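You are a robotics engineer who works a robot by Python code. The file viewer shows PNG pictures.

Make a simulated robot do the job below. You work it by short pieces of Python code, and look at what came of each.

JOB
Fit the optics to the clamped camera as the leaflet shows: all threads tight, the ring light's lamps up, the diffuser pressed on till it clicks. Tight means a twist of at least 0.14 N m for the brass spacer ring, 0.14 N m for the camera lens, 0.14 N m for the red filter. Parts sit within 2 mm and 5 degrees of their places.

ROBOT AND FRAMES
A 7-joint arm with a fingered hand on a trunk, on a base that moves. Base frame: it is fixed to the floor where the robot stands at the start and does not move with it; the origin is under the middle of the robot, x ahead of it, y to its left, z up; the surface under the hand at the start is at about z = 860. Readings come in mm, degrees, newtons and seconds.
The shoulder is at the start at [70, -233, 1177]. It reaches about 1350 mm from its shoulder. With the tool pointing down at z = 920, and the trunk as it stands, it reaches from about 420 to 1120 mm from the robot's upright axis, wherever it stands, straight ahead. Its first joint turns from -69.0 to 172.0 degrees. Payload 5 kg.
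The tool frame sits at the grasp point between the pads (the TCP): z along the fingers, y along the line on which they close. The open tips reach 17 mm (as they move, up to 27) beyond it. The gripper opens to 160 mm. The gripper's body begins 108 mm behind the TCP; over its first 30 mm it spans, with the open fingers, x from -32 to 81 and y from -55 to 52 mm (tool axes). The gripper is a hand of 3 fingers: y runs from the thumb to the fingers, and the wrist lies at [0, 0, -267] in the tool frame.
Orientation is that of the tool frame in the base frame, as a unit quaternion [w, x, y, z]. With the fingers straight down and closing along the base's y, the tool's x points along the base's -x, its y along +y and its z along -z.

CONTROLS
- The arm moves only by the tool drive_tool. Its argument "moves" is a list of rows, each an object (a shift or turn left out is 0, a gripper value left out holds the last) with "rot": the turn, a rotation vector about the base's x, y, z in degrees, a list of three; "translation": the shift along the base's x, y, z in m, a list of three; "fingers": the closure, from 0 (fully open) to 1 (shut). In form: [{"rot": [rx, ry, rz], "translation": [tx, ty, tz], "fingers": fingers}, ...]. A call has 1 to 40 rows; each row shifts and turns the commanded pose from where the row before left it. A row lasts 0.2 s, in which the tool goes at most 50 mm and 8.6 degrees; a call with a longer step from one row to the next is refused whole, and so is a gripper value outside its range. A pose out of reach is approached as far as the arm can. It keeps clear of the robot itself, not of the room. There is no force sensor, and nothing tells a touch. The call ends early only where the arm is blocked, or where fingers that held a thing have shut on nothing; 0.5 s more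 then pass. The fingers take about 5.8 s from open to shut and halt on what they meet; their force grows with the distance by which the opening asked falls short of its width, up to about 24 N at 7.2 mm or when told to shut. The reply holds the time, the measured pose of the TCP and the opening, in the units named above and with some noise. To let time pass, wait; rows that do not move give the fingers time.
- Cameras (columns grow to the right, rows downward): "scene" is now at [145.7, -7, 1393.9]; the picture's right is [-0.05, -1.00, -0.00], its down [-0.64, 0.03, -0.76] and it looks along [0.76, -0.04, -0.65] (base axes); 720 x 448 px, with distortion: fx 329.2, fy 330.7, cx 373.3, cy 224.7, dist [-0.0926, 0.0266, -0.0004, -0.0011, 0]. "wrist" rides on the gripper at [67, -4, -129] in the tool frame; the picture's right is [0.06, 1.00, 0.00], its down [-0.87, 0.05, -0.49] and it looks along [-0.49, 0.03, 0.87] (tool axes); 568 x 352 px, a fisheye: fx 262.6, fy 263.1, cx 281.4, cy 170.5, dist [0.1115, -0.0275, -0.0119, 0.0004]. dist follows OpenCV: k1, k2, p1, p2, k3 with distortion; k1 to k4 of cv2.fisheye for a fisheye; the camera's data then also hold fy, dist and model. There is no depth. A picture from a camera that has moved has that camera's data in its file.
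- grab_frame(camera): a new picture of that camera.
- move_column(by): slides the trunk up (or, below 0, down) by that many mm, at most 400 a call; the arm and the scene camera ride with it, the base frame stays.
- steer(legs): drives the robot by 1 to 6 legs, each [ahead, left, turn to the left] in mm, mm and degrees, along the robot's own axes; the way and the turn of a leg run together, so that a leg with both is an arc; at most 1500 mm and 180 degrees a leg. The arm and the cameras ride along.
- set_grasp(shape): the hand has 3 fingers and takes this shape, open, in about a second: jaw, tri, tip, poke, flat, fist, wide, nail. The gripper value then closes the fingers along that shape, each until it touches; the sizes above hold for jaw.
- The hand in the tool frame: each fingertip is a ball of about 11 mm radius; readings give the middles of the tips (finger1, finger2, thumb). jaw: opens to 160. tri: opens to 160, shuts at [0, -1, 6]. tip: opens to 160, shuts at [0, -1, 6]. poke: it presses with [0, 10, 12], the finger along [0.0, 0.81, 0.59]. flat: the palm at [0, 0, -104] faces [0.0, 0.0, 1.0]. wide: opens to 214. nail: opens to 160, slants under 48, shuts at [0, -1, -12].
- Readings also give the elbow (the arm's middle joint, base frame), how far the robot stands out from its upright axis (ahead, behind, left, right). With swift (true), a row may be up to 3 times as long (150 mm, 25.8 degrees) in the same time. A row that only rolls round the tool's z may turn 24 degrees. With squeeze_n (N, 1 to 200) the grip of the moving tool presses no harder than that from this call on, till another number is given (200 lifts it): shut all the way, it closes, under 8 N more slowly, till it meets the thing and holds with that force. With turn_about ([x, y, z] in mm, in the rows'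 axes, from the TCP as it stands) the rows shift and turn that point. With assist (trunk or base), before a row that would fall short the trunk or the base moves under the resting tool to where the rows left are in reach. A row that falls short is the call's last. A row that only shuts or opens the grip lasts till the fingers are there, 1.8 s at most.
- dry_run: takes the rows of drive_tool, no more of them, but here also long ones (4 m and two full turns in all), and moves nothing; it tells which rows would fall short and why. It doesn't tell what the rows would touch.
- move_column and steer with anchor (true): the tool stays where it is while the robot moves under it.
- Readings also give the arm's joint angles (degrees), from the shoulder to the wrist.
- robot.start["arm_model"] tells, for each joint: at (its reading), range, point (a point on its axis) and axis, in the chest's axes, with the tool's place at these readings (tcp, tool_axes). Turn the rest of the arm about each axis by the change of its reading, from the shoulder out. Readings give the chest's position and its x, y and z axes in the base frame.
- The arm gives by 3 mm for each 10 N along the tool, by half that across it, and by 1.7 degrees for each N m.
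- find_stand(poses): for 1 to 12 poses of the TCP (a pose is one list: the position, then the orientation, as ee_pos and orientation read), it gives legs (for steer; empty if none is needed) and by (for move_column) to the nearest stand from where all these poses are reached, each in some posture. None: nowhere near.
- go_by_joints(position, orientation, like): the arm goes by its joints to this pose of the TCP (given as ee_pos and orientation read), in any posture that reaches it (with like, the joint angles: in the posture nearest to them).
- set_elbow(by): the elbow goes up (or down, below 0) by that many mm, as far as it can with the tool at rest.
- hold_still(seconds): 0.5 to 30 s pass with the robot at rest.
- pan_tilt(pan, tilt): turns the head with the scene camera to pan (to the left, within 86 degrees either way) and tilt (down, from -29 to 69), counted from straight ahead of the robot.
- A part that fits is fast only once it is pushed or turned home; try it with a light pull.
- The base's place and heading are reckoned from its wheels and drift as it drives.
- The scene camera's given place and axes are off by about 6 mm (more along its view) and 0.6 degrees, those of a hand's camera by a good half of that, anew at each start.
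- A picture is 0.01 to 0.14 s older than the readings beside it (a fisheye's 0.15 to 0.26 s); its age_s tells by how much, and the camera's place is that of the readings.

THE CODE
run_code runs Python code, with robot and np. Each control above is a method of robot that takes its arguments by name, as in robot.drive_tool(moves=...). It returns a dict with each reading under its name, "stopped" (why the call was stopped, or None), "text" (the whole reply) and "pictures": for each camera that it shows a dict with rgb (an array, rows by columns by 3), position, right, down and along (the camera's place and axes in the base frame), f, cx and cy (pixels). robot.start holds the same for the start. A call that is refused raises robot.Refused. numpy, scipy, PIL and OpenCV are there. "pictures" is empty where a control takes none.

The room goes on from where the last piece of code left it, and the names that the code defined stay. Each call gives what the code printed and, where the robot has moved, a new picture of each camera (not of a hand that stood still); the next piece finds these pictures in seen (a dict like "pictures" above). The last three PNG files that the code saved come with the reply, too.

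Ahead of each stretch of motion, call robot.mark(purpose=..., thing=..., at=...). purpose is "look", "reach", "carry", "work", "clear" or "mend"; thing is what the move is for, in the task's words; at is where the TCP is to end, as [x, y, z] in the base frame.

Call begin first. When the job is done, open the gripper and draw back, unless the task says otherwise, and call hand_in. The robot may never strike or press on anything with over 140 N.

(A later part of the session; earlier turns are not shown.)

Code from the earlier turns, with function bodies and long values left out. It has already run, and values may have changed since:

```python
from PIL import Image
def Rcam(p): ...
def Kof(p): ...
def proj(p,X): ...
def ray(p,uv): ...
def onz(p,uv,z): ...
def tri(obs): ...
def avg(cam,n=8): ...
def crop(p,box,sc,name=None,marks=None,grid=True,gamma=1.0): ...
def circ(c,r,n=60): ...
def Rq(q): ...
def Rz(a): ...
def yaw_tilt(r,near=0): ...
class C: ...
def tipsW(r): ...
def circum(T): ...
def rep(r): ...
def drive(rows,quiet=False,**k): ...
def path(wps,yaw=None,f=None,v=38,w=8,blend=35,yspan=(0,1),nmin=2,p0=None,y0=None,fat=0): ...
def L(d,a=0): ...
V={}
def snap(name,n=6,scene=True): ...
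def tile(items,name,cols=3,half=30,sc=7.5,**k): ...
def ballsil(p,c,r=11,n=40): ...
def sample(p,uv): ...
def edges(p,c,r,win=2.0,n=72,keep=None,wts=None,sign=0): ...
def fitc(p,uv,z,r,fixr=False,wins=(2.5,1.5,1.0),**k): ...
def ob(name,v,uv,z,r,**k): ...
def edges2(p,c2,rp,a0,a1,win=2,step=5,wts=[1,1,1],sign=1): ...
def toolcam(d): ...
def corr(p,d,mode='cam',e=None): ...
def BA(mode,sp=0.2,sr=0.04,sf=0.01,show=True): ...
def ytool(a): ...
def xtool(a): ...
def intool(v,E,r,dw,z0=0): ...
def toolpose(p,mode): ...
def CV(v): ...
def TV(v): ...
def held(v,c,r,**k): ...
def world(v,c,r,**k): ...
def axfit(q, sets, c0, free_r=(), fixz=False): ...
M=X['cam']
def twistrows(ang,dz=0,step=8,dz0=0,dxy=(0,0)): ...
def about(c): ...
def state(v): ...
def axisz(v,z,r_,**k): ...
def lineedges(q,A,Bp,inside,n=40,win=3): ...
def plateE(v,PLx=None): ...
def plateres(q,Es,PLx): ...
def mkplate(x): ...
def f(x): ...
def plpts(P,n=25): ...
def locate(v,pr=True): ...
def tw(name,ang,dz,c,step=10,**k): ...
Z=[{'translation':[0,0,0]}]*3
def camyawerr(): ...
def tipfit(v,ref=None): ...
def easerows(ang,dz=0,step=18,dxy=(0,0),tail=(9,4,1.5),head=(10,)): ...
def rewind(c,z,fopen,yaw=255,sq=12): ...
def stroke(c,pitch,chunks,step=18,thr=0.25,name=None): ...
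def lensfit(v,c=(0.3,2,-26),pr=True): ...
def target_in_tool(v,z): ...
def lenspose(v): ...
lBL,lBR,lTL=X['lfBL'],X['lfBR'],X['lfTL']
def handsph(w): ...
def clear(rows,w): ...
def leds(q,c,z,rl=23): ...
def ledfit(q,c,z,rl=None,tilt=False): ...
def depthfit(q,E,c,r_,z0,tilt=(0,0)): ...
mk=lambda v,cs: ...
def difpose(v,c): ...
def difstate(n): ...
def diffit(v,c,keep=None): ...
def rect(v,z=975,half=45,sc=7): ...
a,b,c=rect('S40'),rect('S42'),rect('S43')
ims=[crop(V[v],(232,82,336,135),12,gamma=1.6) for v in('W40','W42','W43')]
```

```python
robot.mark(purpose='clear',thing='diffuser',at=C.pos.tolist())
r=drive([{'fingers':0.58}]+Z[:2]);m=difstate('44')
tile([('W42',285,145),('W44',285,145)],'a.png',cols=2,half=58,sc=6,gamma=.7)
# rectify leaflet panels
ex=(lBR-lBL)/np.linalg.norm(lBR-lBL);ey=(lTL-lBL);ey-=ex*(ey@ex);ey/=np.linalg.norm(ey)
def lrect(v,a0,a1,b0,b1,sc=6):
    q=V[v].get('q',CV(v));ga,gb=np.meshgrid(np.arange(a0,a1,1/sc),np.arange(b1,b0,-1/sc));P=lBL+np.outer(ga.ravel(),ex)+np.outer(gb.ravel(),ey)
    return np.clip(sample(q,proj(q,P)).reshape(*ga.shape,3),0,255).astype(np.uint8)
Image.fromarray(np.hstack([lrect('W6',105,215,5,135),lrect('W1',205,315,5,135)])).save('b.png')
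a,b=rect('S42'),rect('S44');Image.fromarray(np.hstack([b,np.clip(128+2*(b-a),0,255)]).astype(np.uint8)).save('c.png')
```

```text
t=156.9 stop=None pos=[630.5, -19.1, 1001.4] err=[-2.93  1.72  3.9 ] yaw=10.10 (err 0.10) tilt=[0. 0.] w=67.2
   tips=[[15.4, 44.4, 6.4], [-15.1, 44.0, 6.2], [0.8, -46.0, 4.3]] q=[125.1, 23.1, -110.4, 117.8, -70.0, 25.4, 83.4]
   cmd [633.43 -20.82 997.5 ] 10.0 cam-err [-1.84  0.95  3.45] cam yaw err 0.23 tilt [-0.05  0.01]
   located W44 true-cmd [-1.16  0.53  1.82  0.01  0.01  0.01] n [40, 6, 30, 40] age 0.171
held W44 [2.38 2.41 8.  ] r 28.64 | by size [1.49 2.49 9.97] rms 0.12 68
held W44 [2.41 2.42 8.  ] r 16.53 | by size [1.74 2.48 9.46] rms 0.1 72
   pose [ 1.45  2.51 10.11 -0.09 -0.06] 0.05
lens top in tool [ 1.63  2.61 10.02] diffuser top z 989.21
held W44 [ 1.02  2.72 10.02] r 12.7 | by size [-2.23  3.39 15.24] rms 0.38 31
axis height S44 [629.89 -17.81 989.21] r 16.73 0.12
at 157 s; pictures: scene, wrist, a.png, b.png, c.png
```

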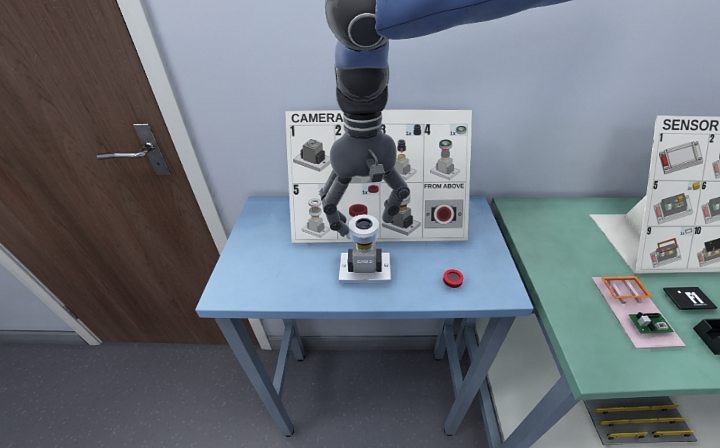

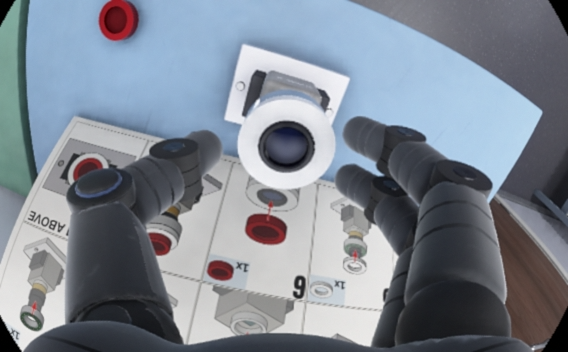

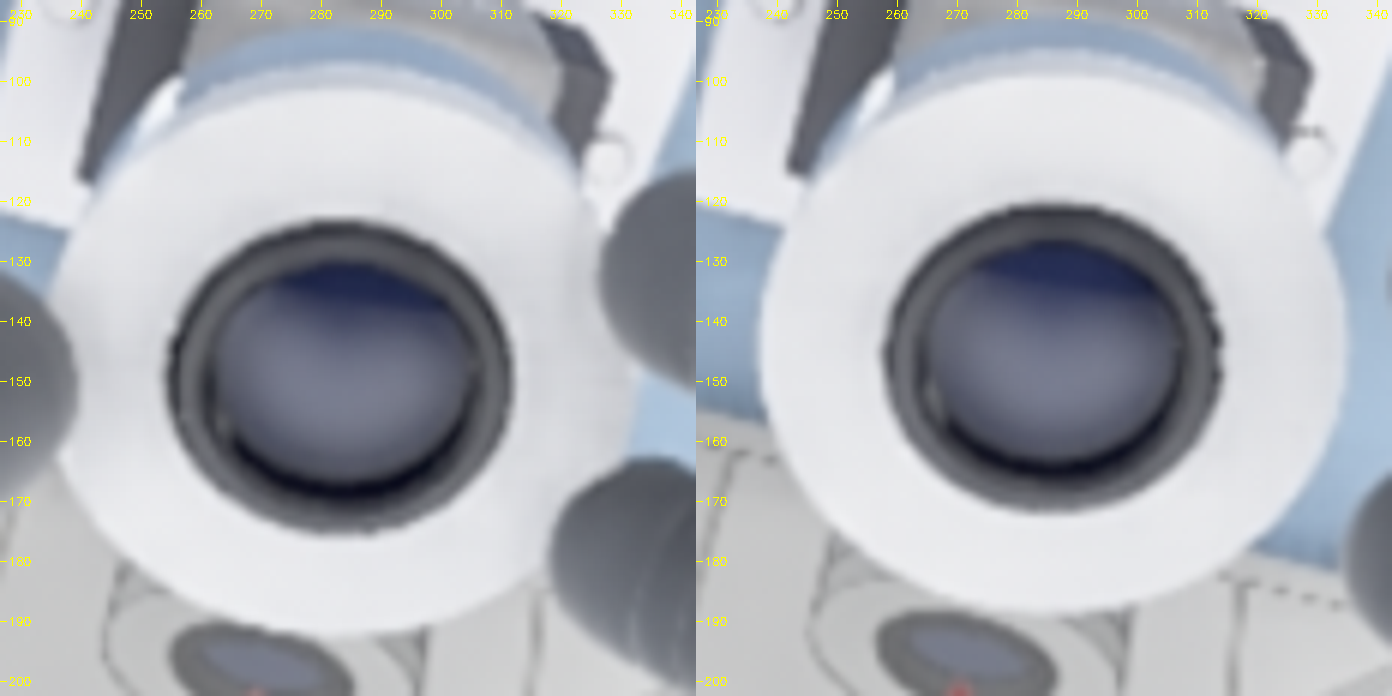

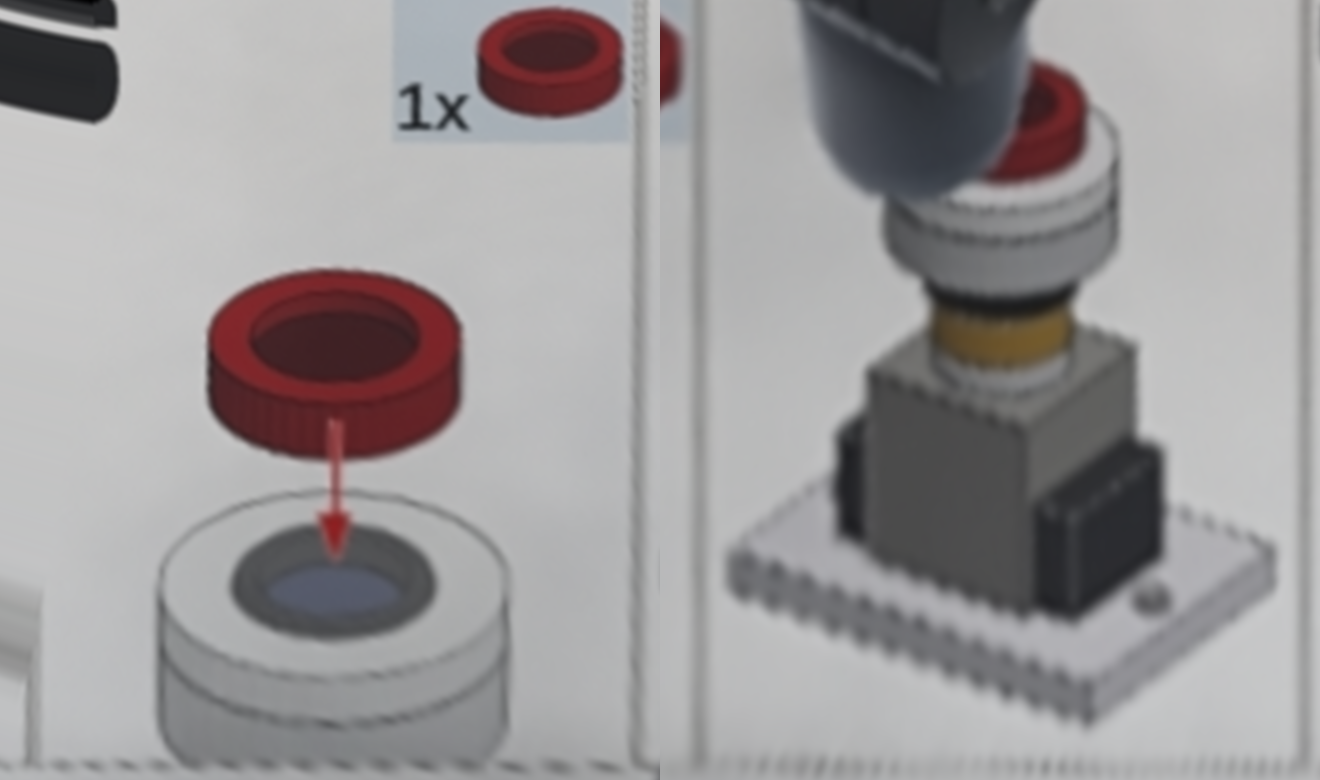

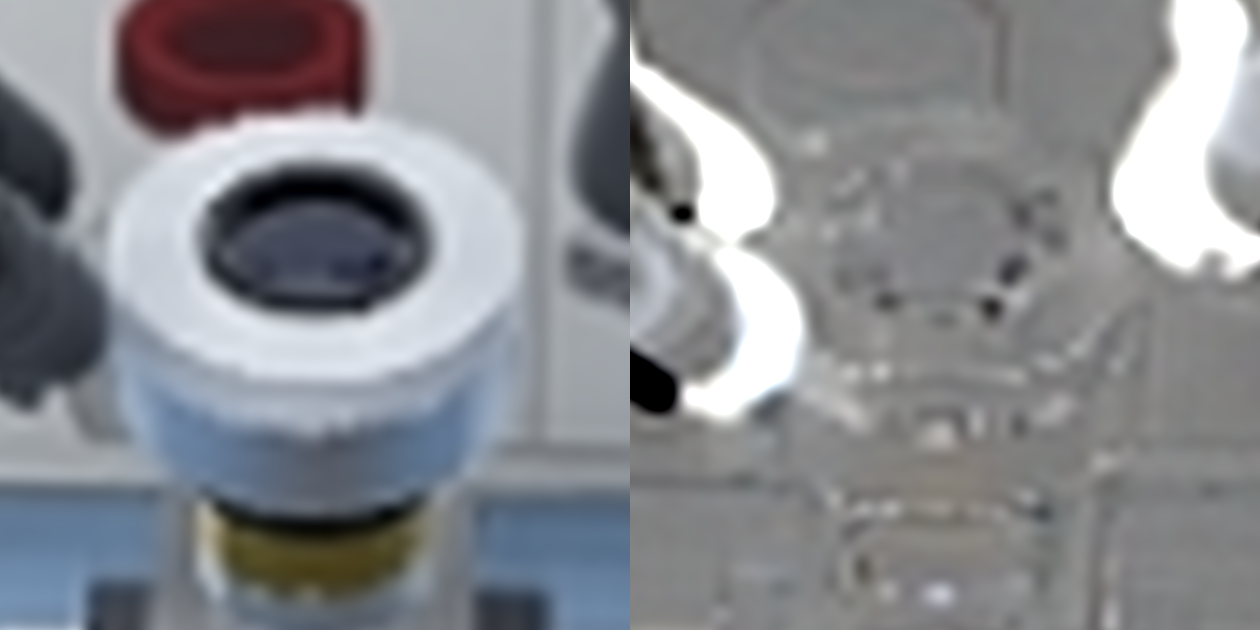

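```python
tg=C.pos+0.9*xtool(10)+1.0*ytool(10)+[0,0,-6.3]
robot.mark(purpose='work',thing='diffuser',at=tg.tolist())
r=drive(path([tg],f=0.61,v=4)+[{'fingers':1.0}],squeeze_n=9);m=difstate('45')
r=drive(path([C.pos+[0,0,3.0]],v=1.5)+Z[:2]);m=difstate('46')
tile([('W45',285,145),('W46',285,145)],'a.png',cols=2,half=58,sc=6,gamma=.7)
a,b=rect('S45'),rect('S46');Image.fromarray(np.vstack([np.hstack([a,b]),np.hstack([np.clip(128+2*(b-a),0,255),b*0])]).astype(np.uint8)).save('c.png')
```

```text
t=158.9 stop=None pos=[630.2, -18.0, 993.9] err=[-2.17  1.99  2.7 ] yaw=10.10 (err 0.10) tilt=[ 0.01 -0.11] w=49.8
   tips=[[14.6, 36.3, 7.0], [-15.0, 35.0, 5.9], [-0.3, -36.1, 4.6]] q=[125.1, 22.8, -111.1, 118.0, -69.1, 25.1, 83.7]
   cmd [632.37 -19.99 991.2 ] 10.0 cam-err [-1.    0.75  2.31] cam yaw err 0.18 tilt [-0.07 -0.04]
   located W45 true-cmd [-0.6   0.79  1.29  0.01  0.01  0.04] n [40, 6, 20, 40] age 0.171
held W45 [-0.95  1.39  8.  ] r 29.91 | by size [0.93 1.23 4.13] rms 0.19 39
held W45 [-1.23  1.44  8.  ] r 17.38 | by size [1.38 1.25 2.53] rms 0.11 72
   pose [ 0.96  1.3   3.52 -0.6  -0.52] 0.08
lens top in tool [1.34 1.45 3.19] diffuser top z 988.97
held W45 [0.93 1.37 3.19] r 12.7 | by size [1.34 1.34 2.5 ] rms 0.13 31
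axis height S45 [629.9  -17.69 989.14] r 16.76 0.11
t=159.8 stop=None pos=[630.0, -18.6, 997.6] err=[-2.37  1.39  3.4 ] yaw=10.10 (err 0.10) tilt=[0. 0.] w=49.8
   tips=[[14.6, 36.3, 7.0], [-15.0, 35.0, 5.9], [-0.3, -36.1, 4.6]] q=[125.3, 22.8, -111.0, 117.9, -69.3, 25.3, 83.6]
   cmd [632.37 -19.99 994.2 ] 10.0 cam-err [-1.53 -0.32  2.72] cam yaw err 0.12 tilt [0.   0.05]
   located W46 true-cmd [-0.4   0.93  1.18  0.01  0.01  0.03] n [40, 5, 21, 40] age 0.171
held W46 [-1.14  1.23  8.  ] r 29.94 | by size [0.84 1.09 3.86] rms 0.18 62
held W46 [-1.13  1.32  8.  ] r 17.29 | by size [1.14 1.15 3.24] rms 0.11 72
   pose [ 1.03  1.17  3.38  0.76 -0.59] 0.08
lens top in tool [1.56 1.35 6.08] diffuser top z 992.0
held W46 [1.08 1.38 6.08] r 12.7 | by size [3.85 1.23 1.21] rms 0.3 30
axis height S46 [629.9  -17.63 992.22] r 16.75 0.14
at 160 s; pictures: scene, wrist, a.png, c.png
```

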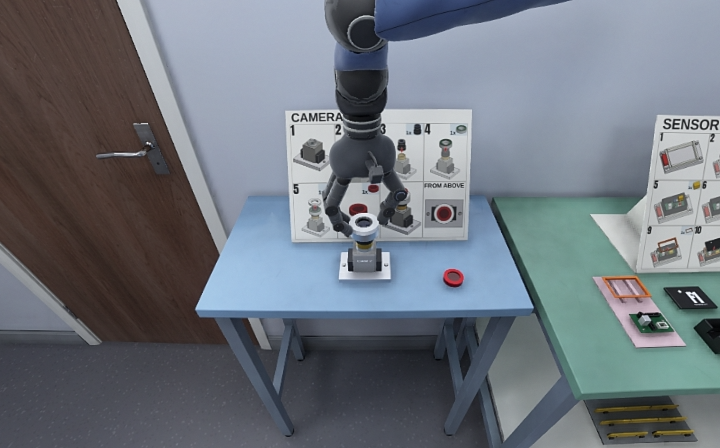

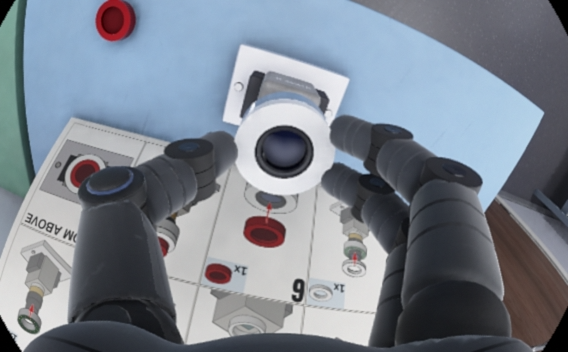

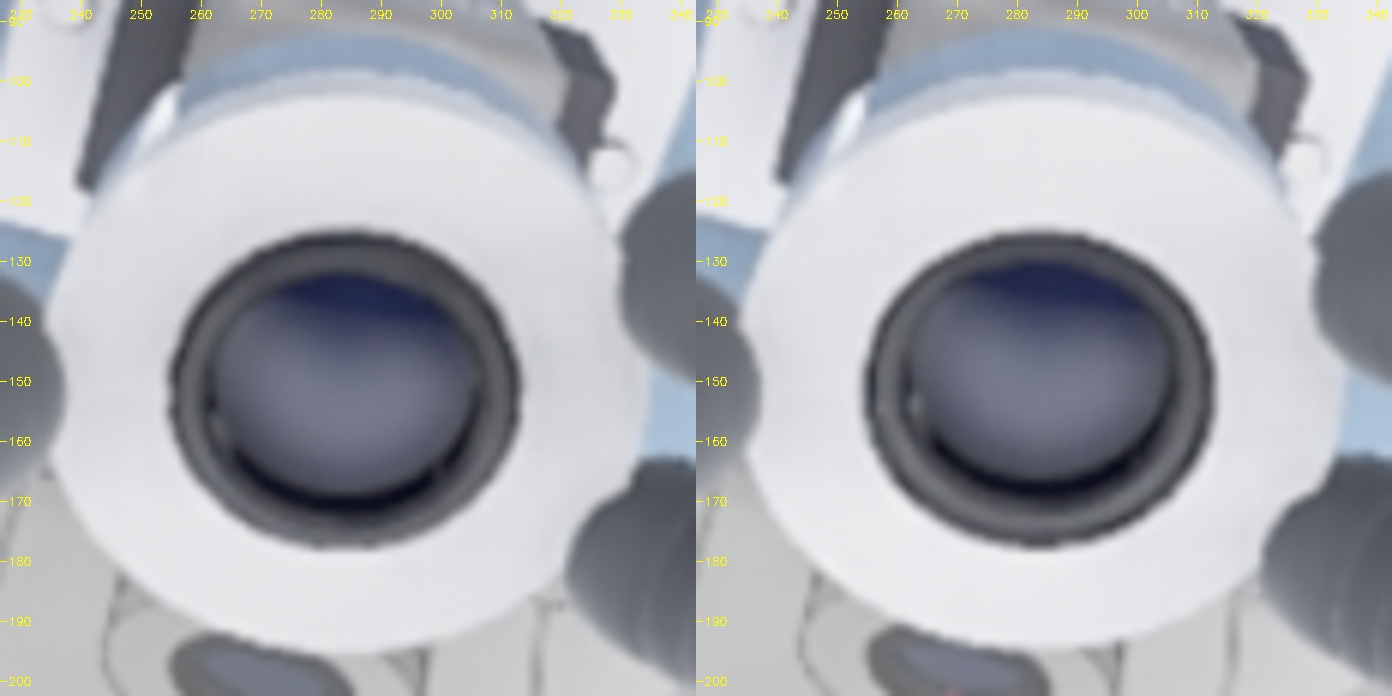

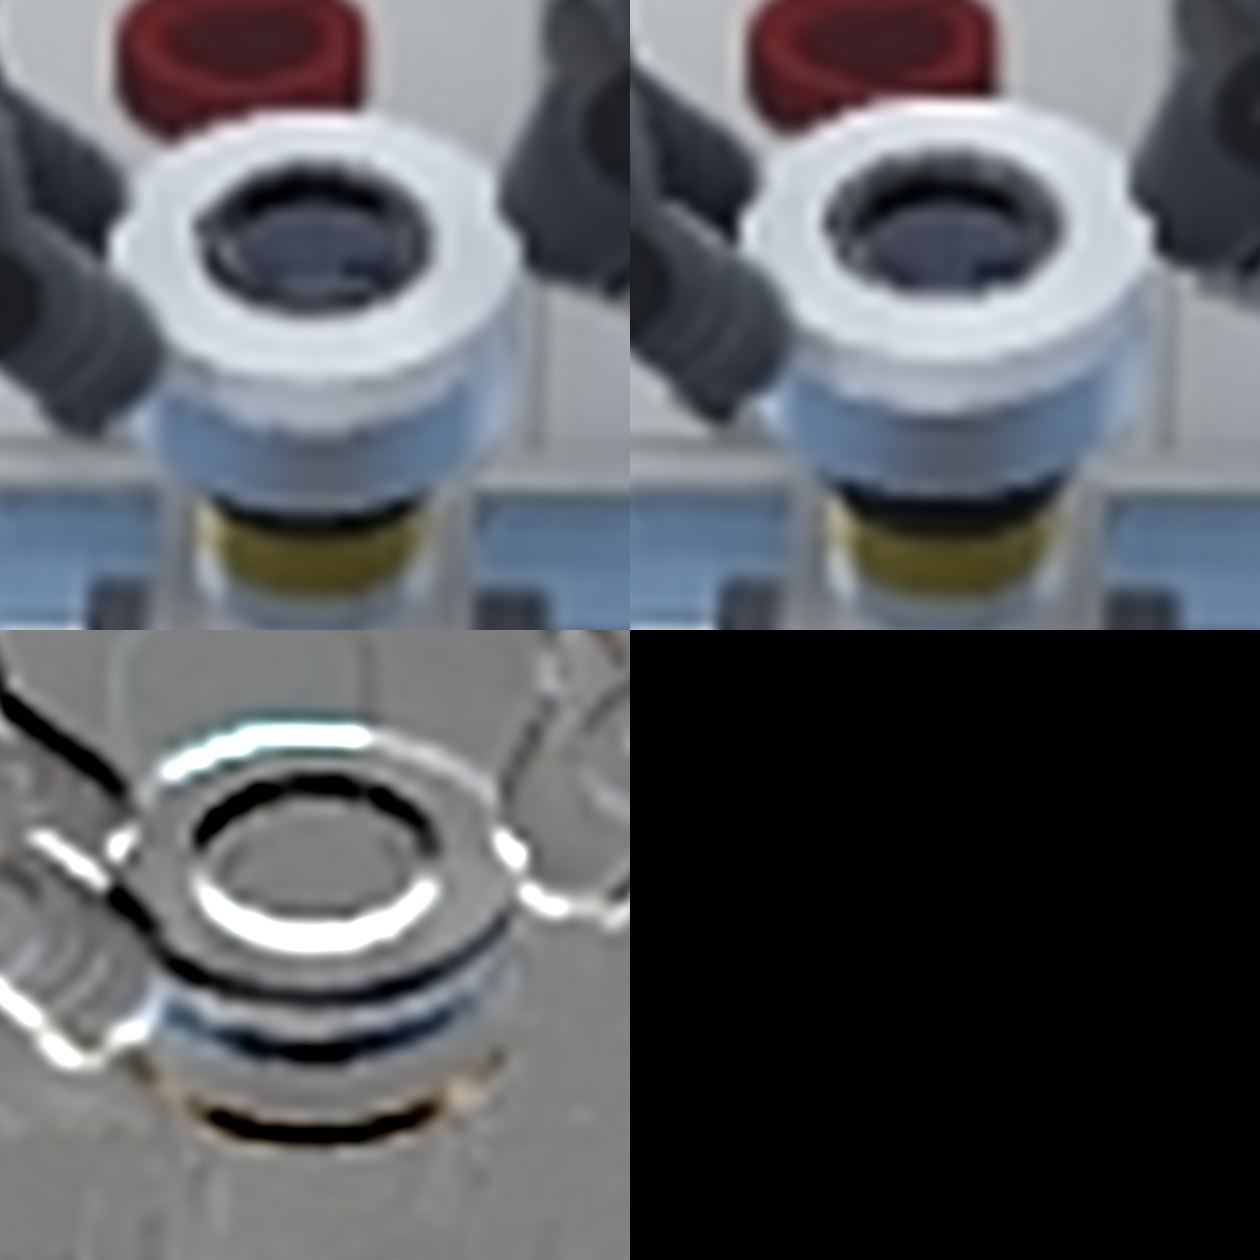

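```python
robot.mark(purpose='work',thing='diffuser',at=(C.pos+[0,0,-5]).tolist())
r=drive(path([C.pos+[0,0,-6.0]],v=2.5)+Z[:1]);m=difstate('47')
robot.mark(purpose='clear',thing='diffuser',at=(C.pos+[0,0,40]).tolist())
r=drive([{'translation':[0,0,0.002],'fingers':0.58},{'fingers':0.58}])
FI=np.array([583.8,-202.3,874.0]);bias=np.array([-0.9,0.8,1.3])
tg=np.r_[FI[:2],908]-1.8*ytool(130)-bias
rows=path([C.pos+[0,0,55],np.r_[tg[0]+3,tg[1]+12,1015],tg],yaw=130,blend=35,w=8.5,yspan=(0.08,0.97))+Z[:2]
for m_ in rows[8:]: m_['fingers']=0.65
robot.mark(purpose='reach',thing='red filter',at=tg.tolist())
print(len(rows),clear(rows,65))
r=drive(rows);snap('48');state('W48')
RW=[1,-1,0]
O=held('W48',[0,1.8,34],21.2,wts=RW,sign=-1,wins=(4,2,1))
crop(V['W48'],(190,70,390,210),6,'a.png',marks=O['marks'])
a,b=rect('S44'),rect('S48');Image.fromarray(np.hstack([b,np.clip(128+2*(b-a),0,255)]).astype(np.uint8)).save('c.png')
```

```text
t=160.9 stop=None pos=[629.9, -18.0, 992.5] err=[-2.47  1.99  4.3 ] yaw=10.10 (err 0.10) tilt=[0.11 0.01] w=49.5
   tips=[[15.2, 35.6, 6.8], [-15.0, 35.0, 5.9], [-0.3, -36.1, 4.6]] q=[124.9, 22.9, -111.1, 118.1, -69.1, 24.8, 83.7]
   cmd [632.37 -19.99 988.2 ] 10.0 cam-err [-0.95  2.32  5.72] cam yaw err 0.13 tilt [0.08 0.1 ]
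   located W47 true-cmd [-0.67  1.07  3.41  0.01  0.01  0.02] n [40, 5, 20, 40] age 0.171
held W47 [-1.44  1.1   8.  ] r 30.13 | by size [0.94 0.94 3.03] rms 0.14 60
held W47 [-1.58  1.19  8.  ] r 17.5 | by size [1.47 0.97 1.63] rms 0.11 72
   pose [ 1.07  1.    2.61  0.37 -0.3 ] 0.06
lens top in tool [1.31 1.16 2.31] diffuser top z 989.0
held W47 [0.78 1.19 2.31] r 12.7 | by size [2.06 1.09 0.16] rms 0.12 30
axis height S47 [629.89 -17.87 988.82] r 16.89 0.13
t=161.8 stop=None pos=[628.8, -18.7, 992.2] err=[-3.57  1.29  2.  ] yaw=10.10 (err 0.10) tilt=[ 0.01 -0.11] w=62.2
   tips=[[14.7, 40.5, 6.1], [-15.1, 41.1, 6.3], [0.1, -42.7, 4.9]] q=[125.0, 22.9, -111.0, 118.2, -69.2, 24.9, 83.9]
21 [111. 116. 124. 128. 125. 120. 116. 113. 111. 110. 109. 108. 103.  97.  90.  85.  80.  76.  75.  75.  75.]
t=166.0 stop=None pos=[583.5, -199.7, 908.9] err=[-2.58  2.24  2.2 ] yaw=129.95 (err -0.05) tilt=[-0.15 -0.06] w=56.6
   tips=[[15.0, 39.7, 5.3], [-15.5, 38.6, 5.5], [-0.3, -40.3, 5.3]] q=[128.0, 39.4, -125.9, 130.7, -64.4, 15.2, -44.4]
   cmd [ 586.08 -201.94  906.7 ] 130.0 cam-err [-1.27  2.44  3.43] cam yaw err 0.07 tilt [-0.03 -0.11]
held W48 [ 0.24  2.88 34.  ] r 21.07 | by size [-0.18  2.92 35.04] rms 0.1 72
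at 166 s; pictures: scene, wrist, a.png, c.png
```

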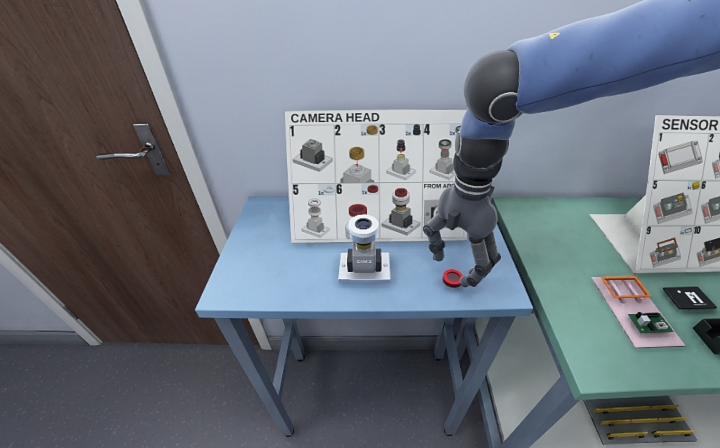

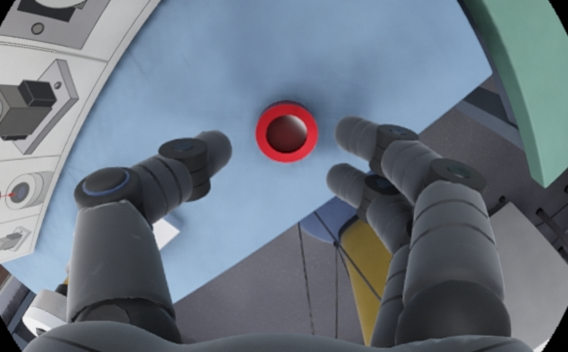

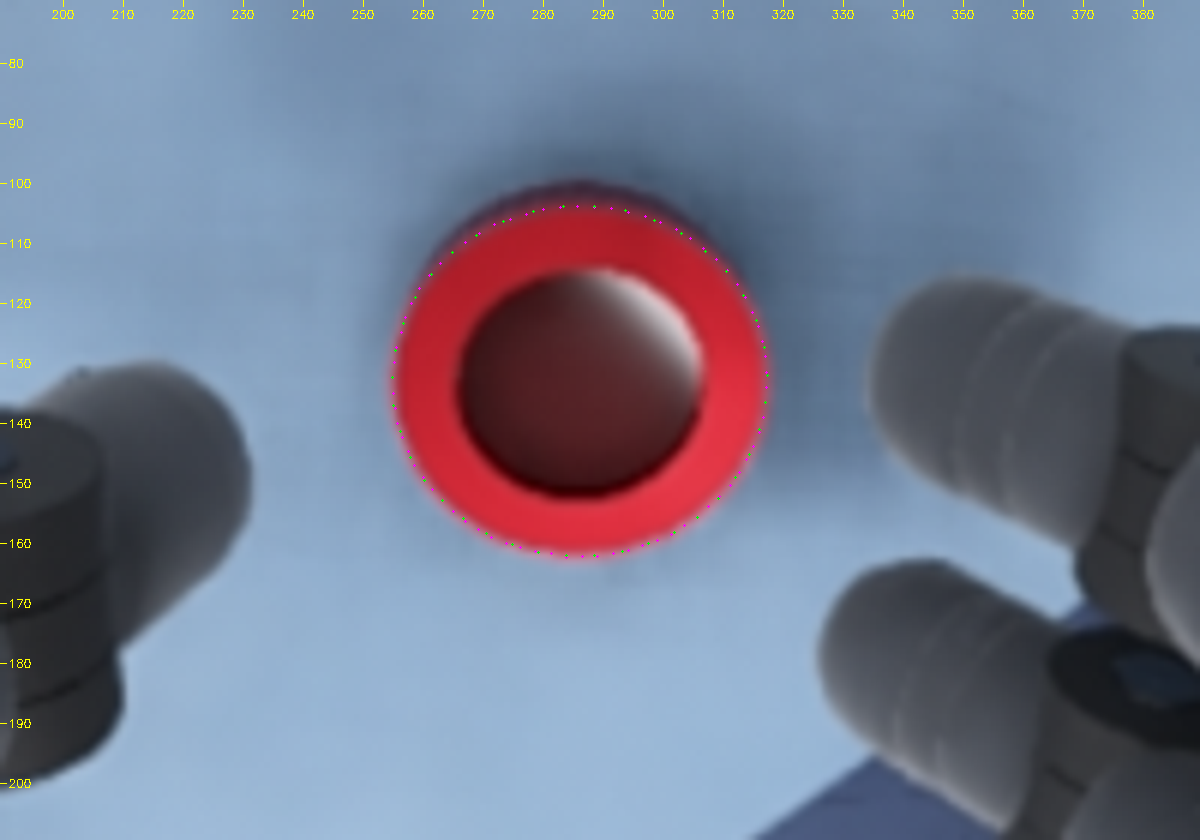

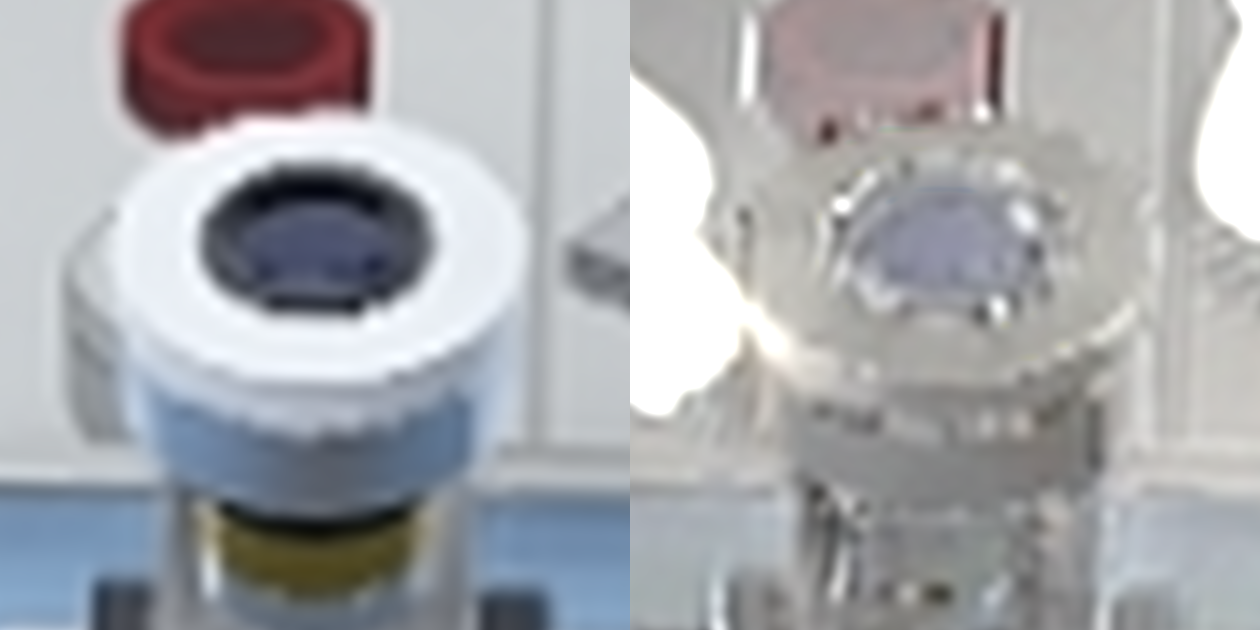

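```python
tg=C.pos+0.0*xtool(130)+1.3*ytool(130)+[0,0,-30.3]
robot.mark(purpose='reach',thing='red filter',at=tg.tolist())
r=drive(path([tg],f=0.69,v=9)+Z[:1]);snap('49',4,False)
def filpose(v,c=(0,1.6,4.2)):
    O=held(v,list(c),21.1,wts=RW,sign=-1,wins=(3.5,2,1));I=held(v,O['c'],13.7,wts=[1,0,0],sign=1,wins=(2,1),keep=[(30,230)])
    E2=edges(TV(v),O['c']+[0,0,11.7],O['r'],2,n=120,keep=[(235,305)])
    x,e=axfit(TV(v),[(O['E'],0,21.1)],O['c']);x2,e=axfit(TV(v),[(O['E'],0,21.1),(E2,11.7,21.1)],O['c']);print('   pose',x,x2);return O['x'],O['marks']+I['marks']+[(E2,(255,0,255))]
x,m=filpose('W49')
if abs(x[0])<2 and abs(x[1]-1.6)<2 and 2<x[2]<6:
    r=drive([{'fingers':1.0}],squeeze_n=12);snap('50',4,False);x,m2=filpose('W50')
    tile([('W49',285,150,m),('W50',285,150,m2)],'a.png',cols=2,half=58,sc=6,gamma=.7)
```

```text
t=167.7 stop=None pos=[580.7, -201.3, 878.2] err=[-4.38  1.48  1.8 ] yaw=129.95 (err -0.05) tilt=[-0.15 -0.06] w=56.2
   tips=[[15.5, 38.8, 6.5], [-15.5, 37.4, 6.6], [-0.3, -40.3, 5.3]] q=[123.0, 40.5, -123.6, 130.8, -66.3, 11.5, -44.6]
held W49 [-0.25  0.19  4.2 ] r 21.29 | by size [0.33 0.15 2.99] rms 0.1 72
held W49 [-0.23  0.14  4.2 ] r 13.94 | by size [0.92 0.07 1.83] rms 0.1 40
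   pose [ 0.42  0.16  2.77  0.38 -0.25] [ 0.06  0.18  3.54 -0.62 -0.17]
t=169.3 stop=None pos=[580.7, -201.5, 878.2] err=[-4.38  1.28  1.8 ] yaw=129.95 (err -0.05) tilt=[-0.15 -0.06] w=35.2
   tips=[[14.4, 28.0, 6.5], [-14.4, 28.9, 6.6], [-0.7, -26.5, 3.5]] q=[123.0, 40.5, -123.6, 130.8, -66.3, 11.5, -44.6]
held W50 [-0.67  2.71  4.2 ] r 21.32 | by size [-0.01  2.63  2.87] rms 0.17 65
held W50 [-0.68  2.64  4.2 ] r 13.91 | by size [0.31 2.55 2.16] rms 0.11 40
   pose [ 0.31  2.68  2.17  0.79 -1.11] [-0.34  2.67  3.62 -0.75 -1.07]
at 169 s; pictures: scene, wrist, a.png
```

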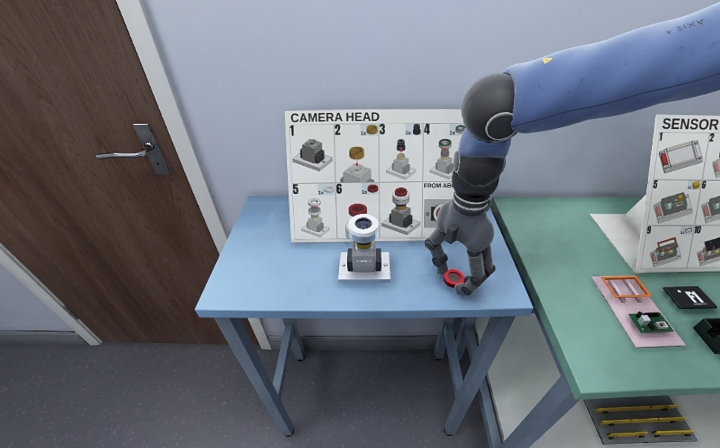

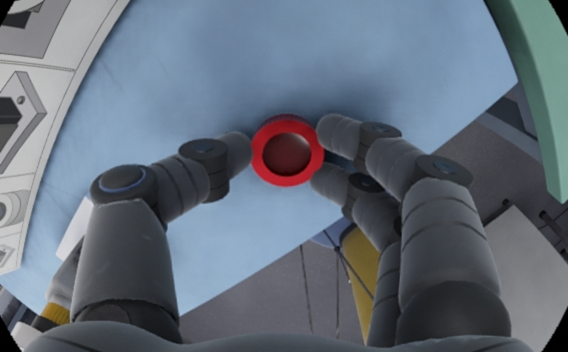

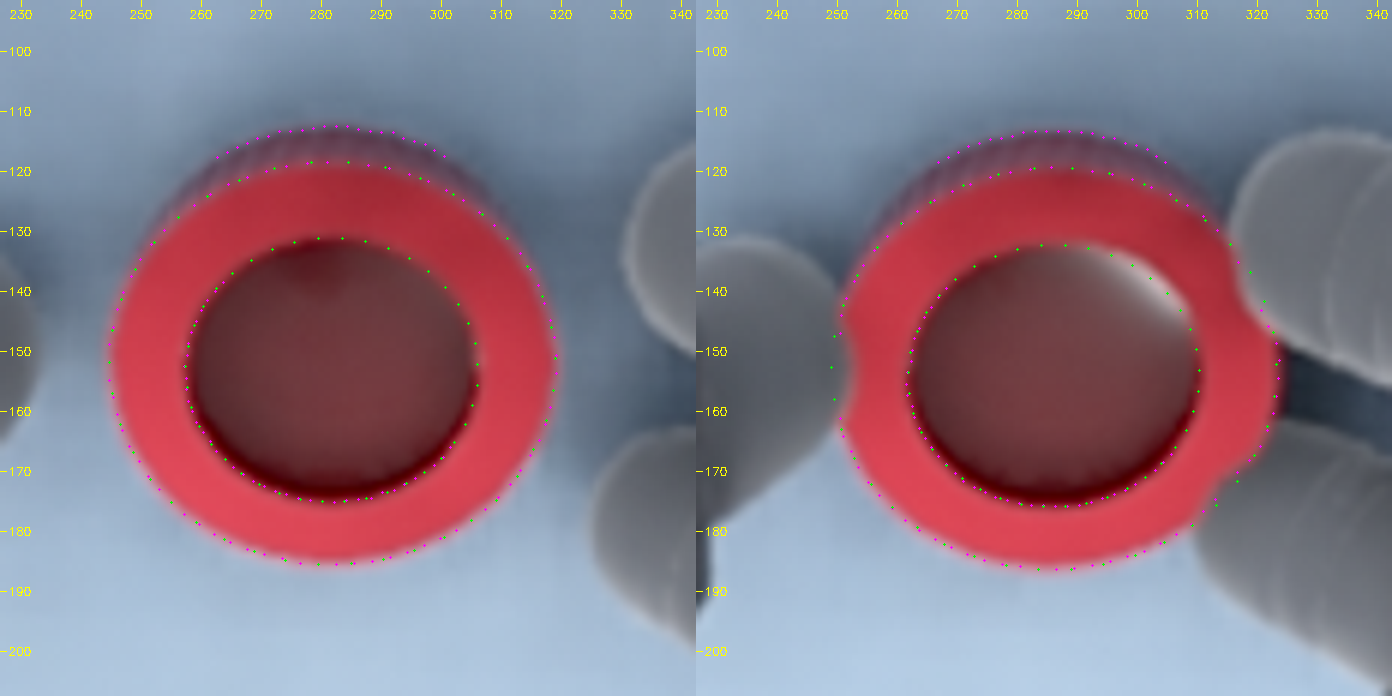

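```python
cF=[-0.2,2.6]
AX=np.array([631.2,-18.9])
tg=np.r_[AX,1014]-cF[1]*ytool(255)-cF[0]*xtool(255)
robot.mark(purpose='carry',thing='red filter',at=tg.tolist())
rows=path([np.r_[C.pos[0]+3,C.pos[1]+10,1035],tg+[0,0,30],tg],yaw=255,blend=70,yspan=(0.05,0.97),w=8.5)+Z[:2]
print(robot.dry_run(moves=rows)['text'][:30],clear(rows,36))
r=drive(rows);snap('51');state('W51');e=locate('W51');x,m=filpose('W51',(-0.2,2.6,3.3));t=target_in_tool('W51',989.0);print('lens top in tool',t)
A=held('W51',t,29.05,wts=[1,0,0],sign=-1,keep=[(195,335)],fixr=True,wins=(1.5,1))
crop(V['W51'],(215,70,355,200),8,'a.png',marks=A['marks']+m,gamma=1)
crop(V['S51'],(315,175,415,275),9,'b.png')
```

```text
every row is in reach
fingerti [ 72.  77.  92. 107. 122. 135. 142. 145. 146. 144. 140. 132. 126. 120. 115. 111. 103.  97.  94.  94.  94.]
t=174.4 stop=None pos=[626.1, -14.9, 1016.7] err=[-2.64  3.13  2.7 ] yaw=255.05 (err 0.05) tilt=[-0.14  0.18] w=56.2
   tips=[[15.3, 37.9, 6.3], [-15.4, 37.5, 6.5], [-0.2, -40.0, 4.5]] q=[132.3, 20.8, -117.7, 118.4, -61.4, 29.3, -159.6]
   cmd [ 628.74  -18.03 1014.  ] 255.0 cam-err [-0.76  2.2   2.54] cam yaw err 0.13 tilt [-0.13  0.34]
   located W51 true-cmd [-1.28  2.44  1.32  0.01  0.   -0.11] n [0, 33, 40, 26] age 0.169
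held W51 [1.61 2.21 3.3 ] r 19.85 | by size [-2.4   2.58 11.78] rms 0.1 72
held W51 [1.71 2.25 3.3 ] r 13.28 | by size [-0.28  2.44  7.52] rms 0.1 40
   pose [-2.27  2.54 11.43  0.55  0.23] [-2.25  2.54 11.4   0.6   0.25]
lens top in tool [-1.61  3.28 26.32]
held W51 [-0.12  2.82 26.32] r 29.05 | by size [  93.92   -8.27 -131.13] rms 0.28 14
at 174 s; pictures: scene, wrist, a.png, b.png
```

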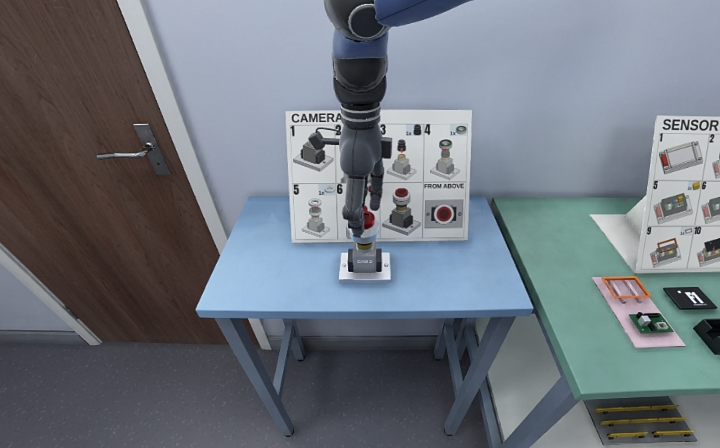

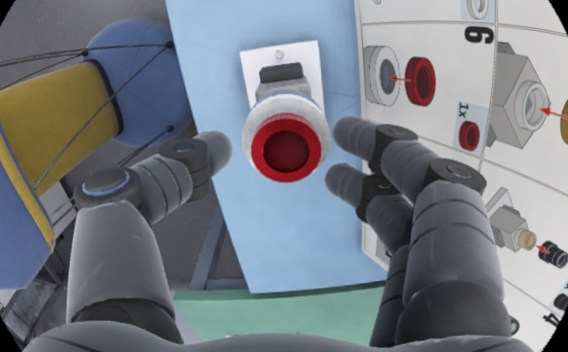

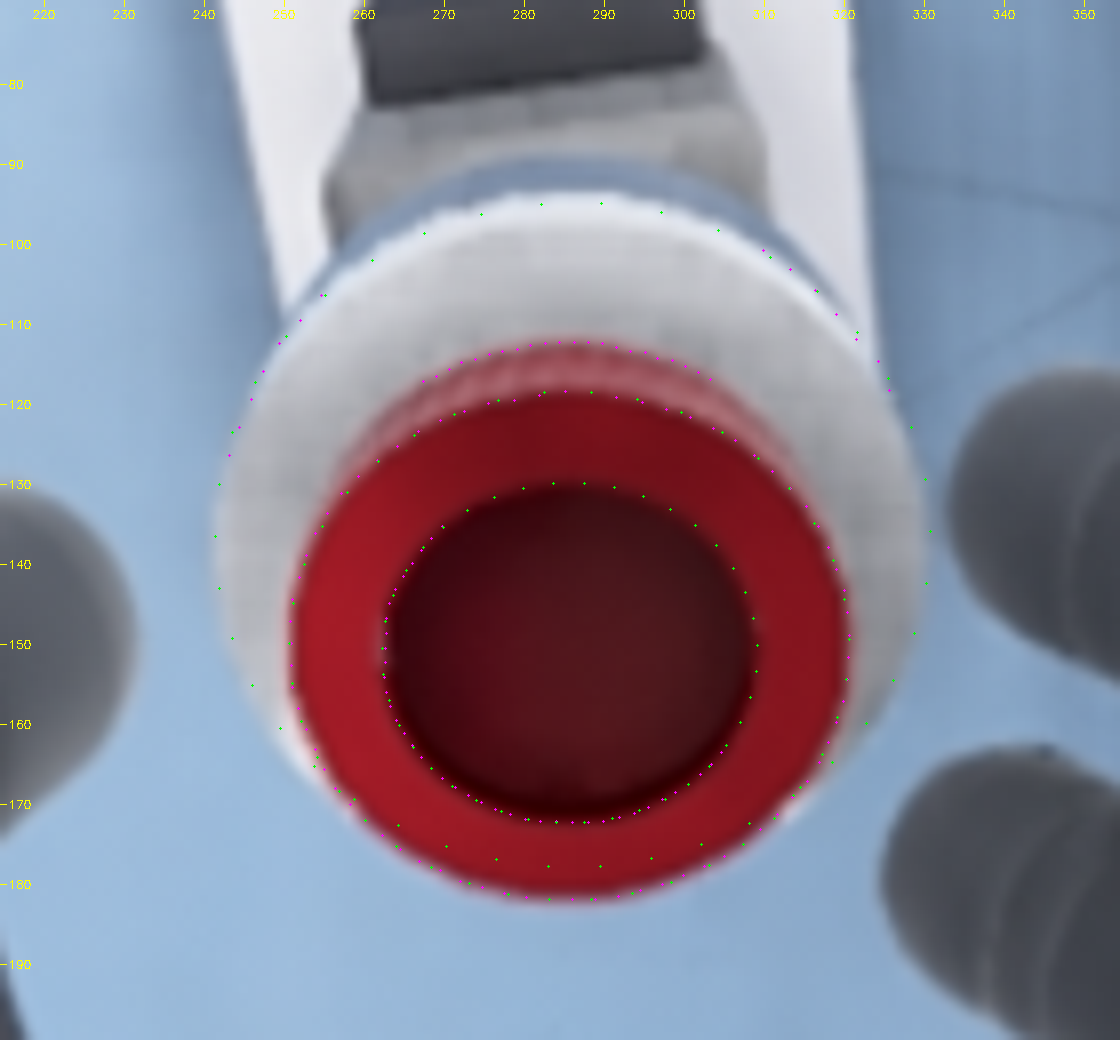

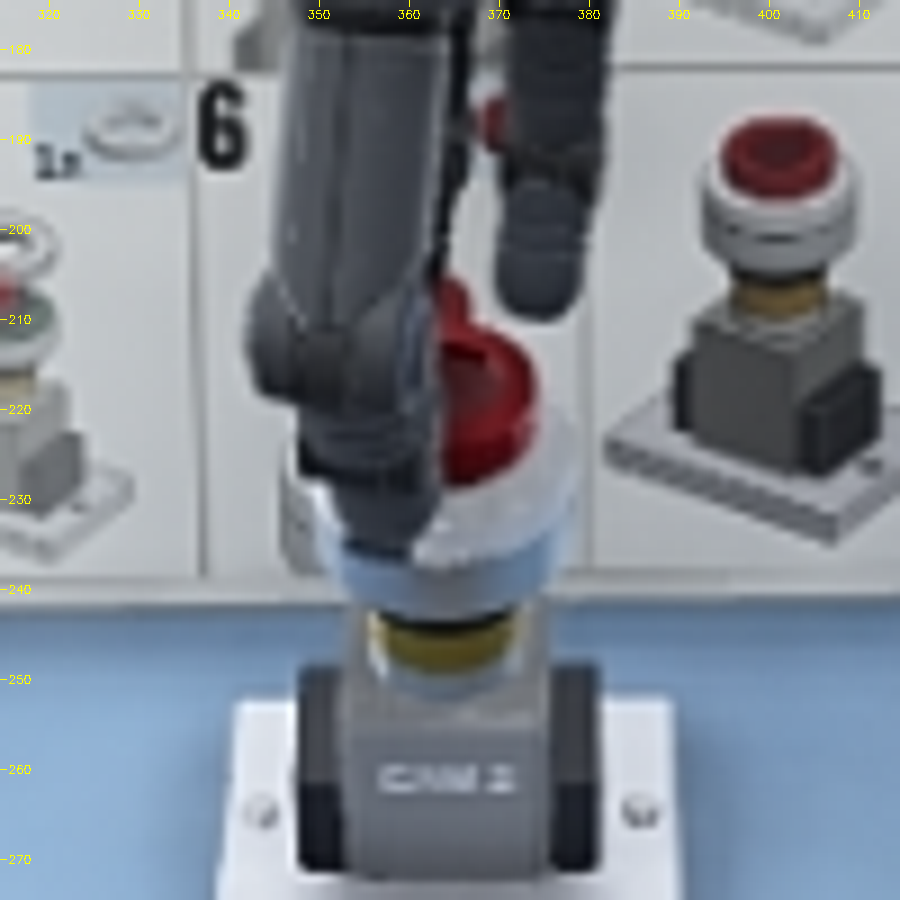

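```python
def still(n): return [{'translation':[0,0,0]} for i in range(n)]
del Z
tg=C.pos-2.0*xtool(255)+0.9*ytool(255)+[0,0,-7.6]
robot.mark(purpose='mend',thing='red filter',at=tg.tolist())
r=drive(path([tg],f=0.70,v=4)+still(2));snap('52');e=locate('W52');x,m=filpose('W52',(-0.2,1.7,3.8));print('lens top in tool',target_in_tool('W52',989.0))
if abs(x[0])<1.5 and abs(x[1]-1.8)<1.5 and 2.5<x[2]<5.5:
    r=drive([{'fingers':1.0}],squeeze_n=12);snap('53');e=locate('W53');x,m2=filpose('W53',(-0.2,1.7,3.8));print('lens top in tool',target_in_tool('W53',989.0))
    tile([('W52',285,145,m),('W53',285,145,m2)],'a.png',cols=2,half=58,sc=6)
    crop(V['S53'],(315,175,415,275),9,'b.png')
```

```text
t=175.5 stop=None pos=[627.0, -18.4, 1008.6] err=[-2.09  1.8   2.2 ] yaw=255.05 (err 0.05) tilt=[-0.14  0.18] w=47.7
   tips=[[13.9, 34.2, 5.4], [-14.8, 34.4, 5.6], [0.1, -36.4, 5.4]] q=[131.8, 21.0, -118.0, 118.6, -61.2, 28.6, -159.7]
   located W52 true-cmd [-0.94  1.56  1.74  0.01  0.   -0.1 ] n [0, 33, 40, 24] age 0.169
held W52 [0.71 1.14 3.8 ] r 21.02 | by size [0.47 1.16 4.29] rms 0.17 72
held W52 [0.83 1.1  3.8 ] r 14.03 | by size [2.36 0.99 0.6 ] rms 0.11 40
   pose [0.83 1.12 3.28 1.67 0.22] [0.7  1.13 3.55 1.37 0.22]
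lens top in tool [ 1.15  1.81 19.14]
t=176.8 stop=None pos=[626.5, -18.4, 1008.1] err=[-2.59  1.8   1.7 ] yaw=255.05 (err 0.05) tilt=[-0.14  0.18] w=35.1
   tips=[[14.6, 28.5, 5.7], [-14.9, 26.6, 5.7], [0.2, -28.3, 4.1]] q=[131.8, 21.0, -118.0, 118.7, -61.2, 28.5, -159.7]
   located W53 true-cmd [-1.31  1.48  1.58  0.01  0.   -0.04] n [0, 30, 40, 25] age 0.169
held W53 [0.78 1.62 3.8 ] r 20.97 | by size [0.43 1.66 4.53] rms 0.22 68
held W53 [0.96 1.57 3.8 ] r 14.04 | by size [2.5  1.45 0.56] rms 0.09 40
   pose [1.04 1.59 3.04 1.86 0.08] [0.88 1.62 3.39 1.51 0.11]
lens top in tool [ 1.32  2.15 18.98]
at 177 s; pictures: scene, wrist, a.png, b.png
```

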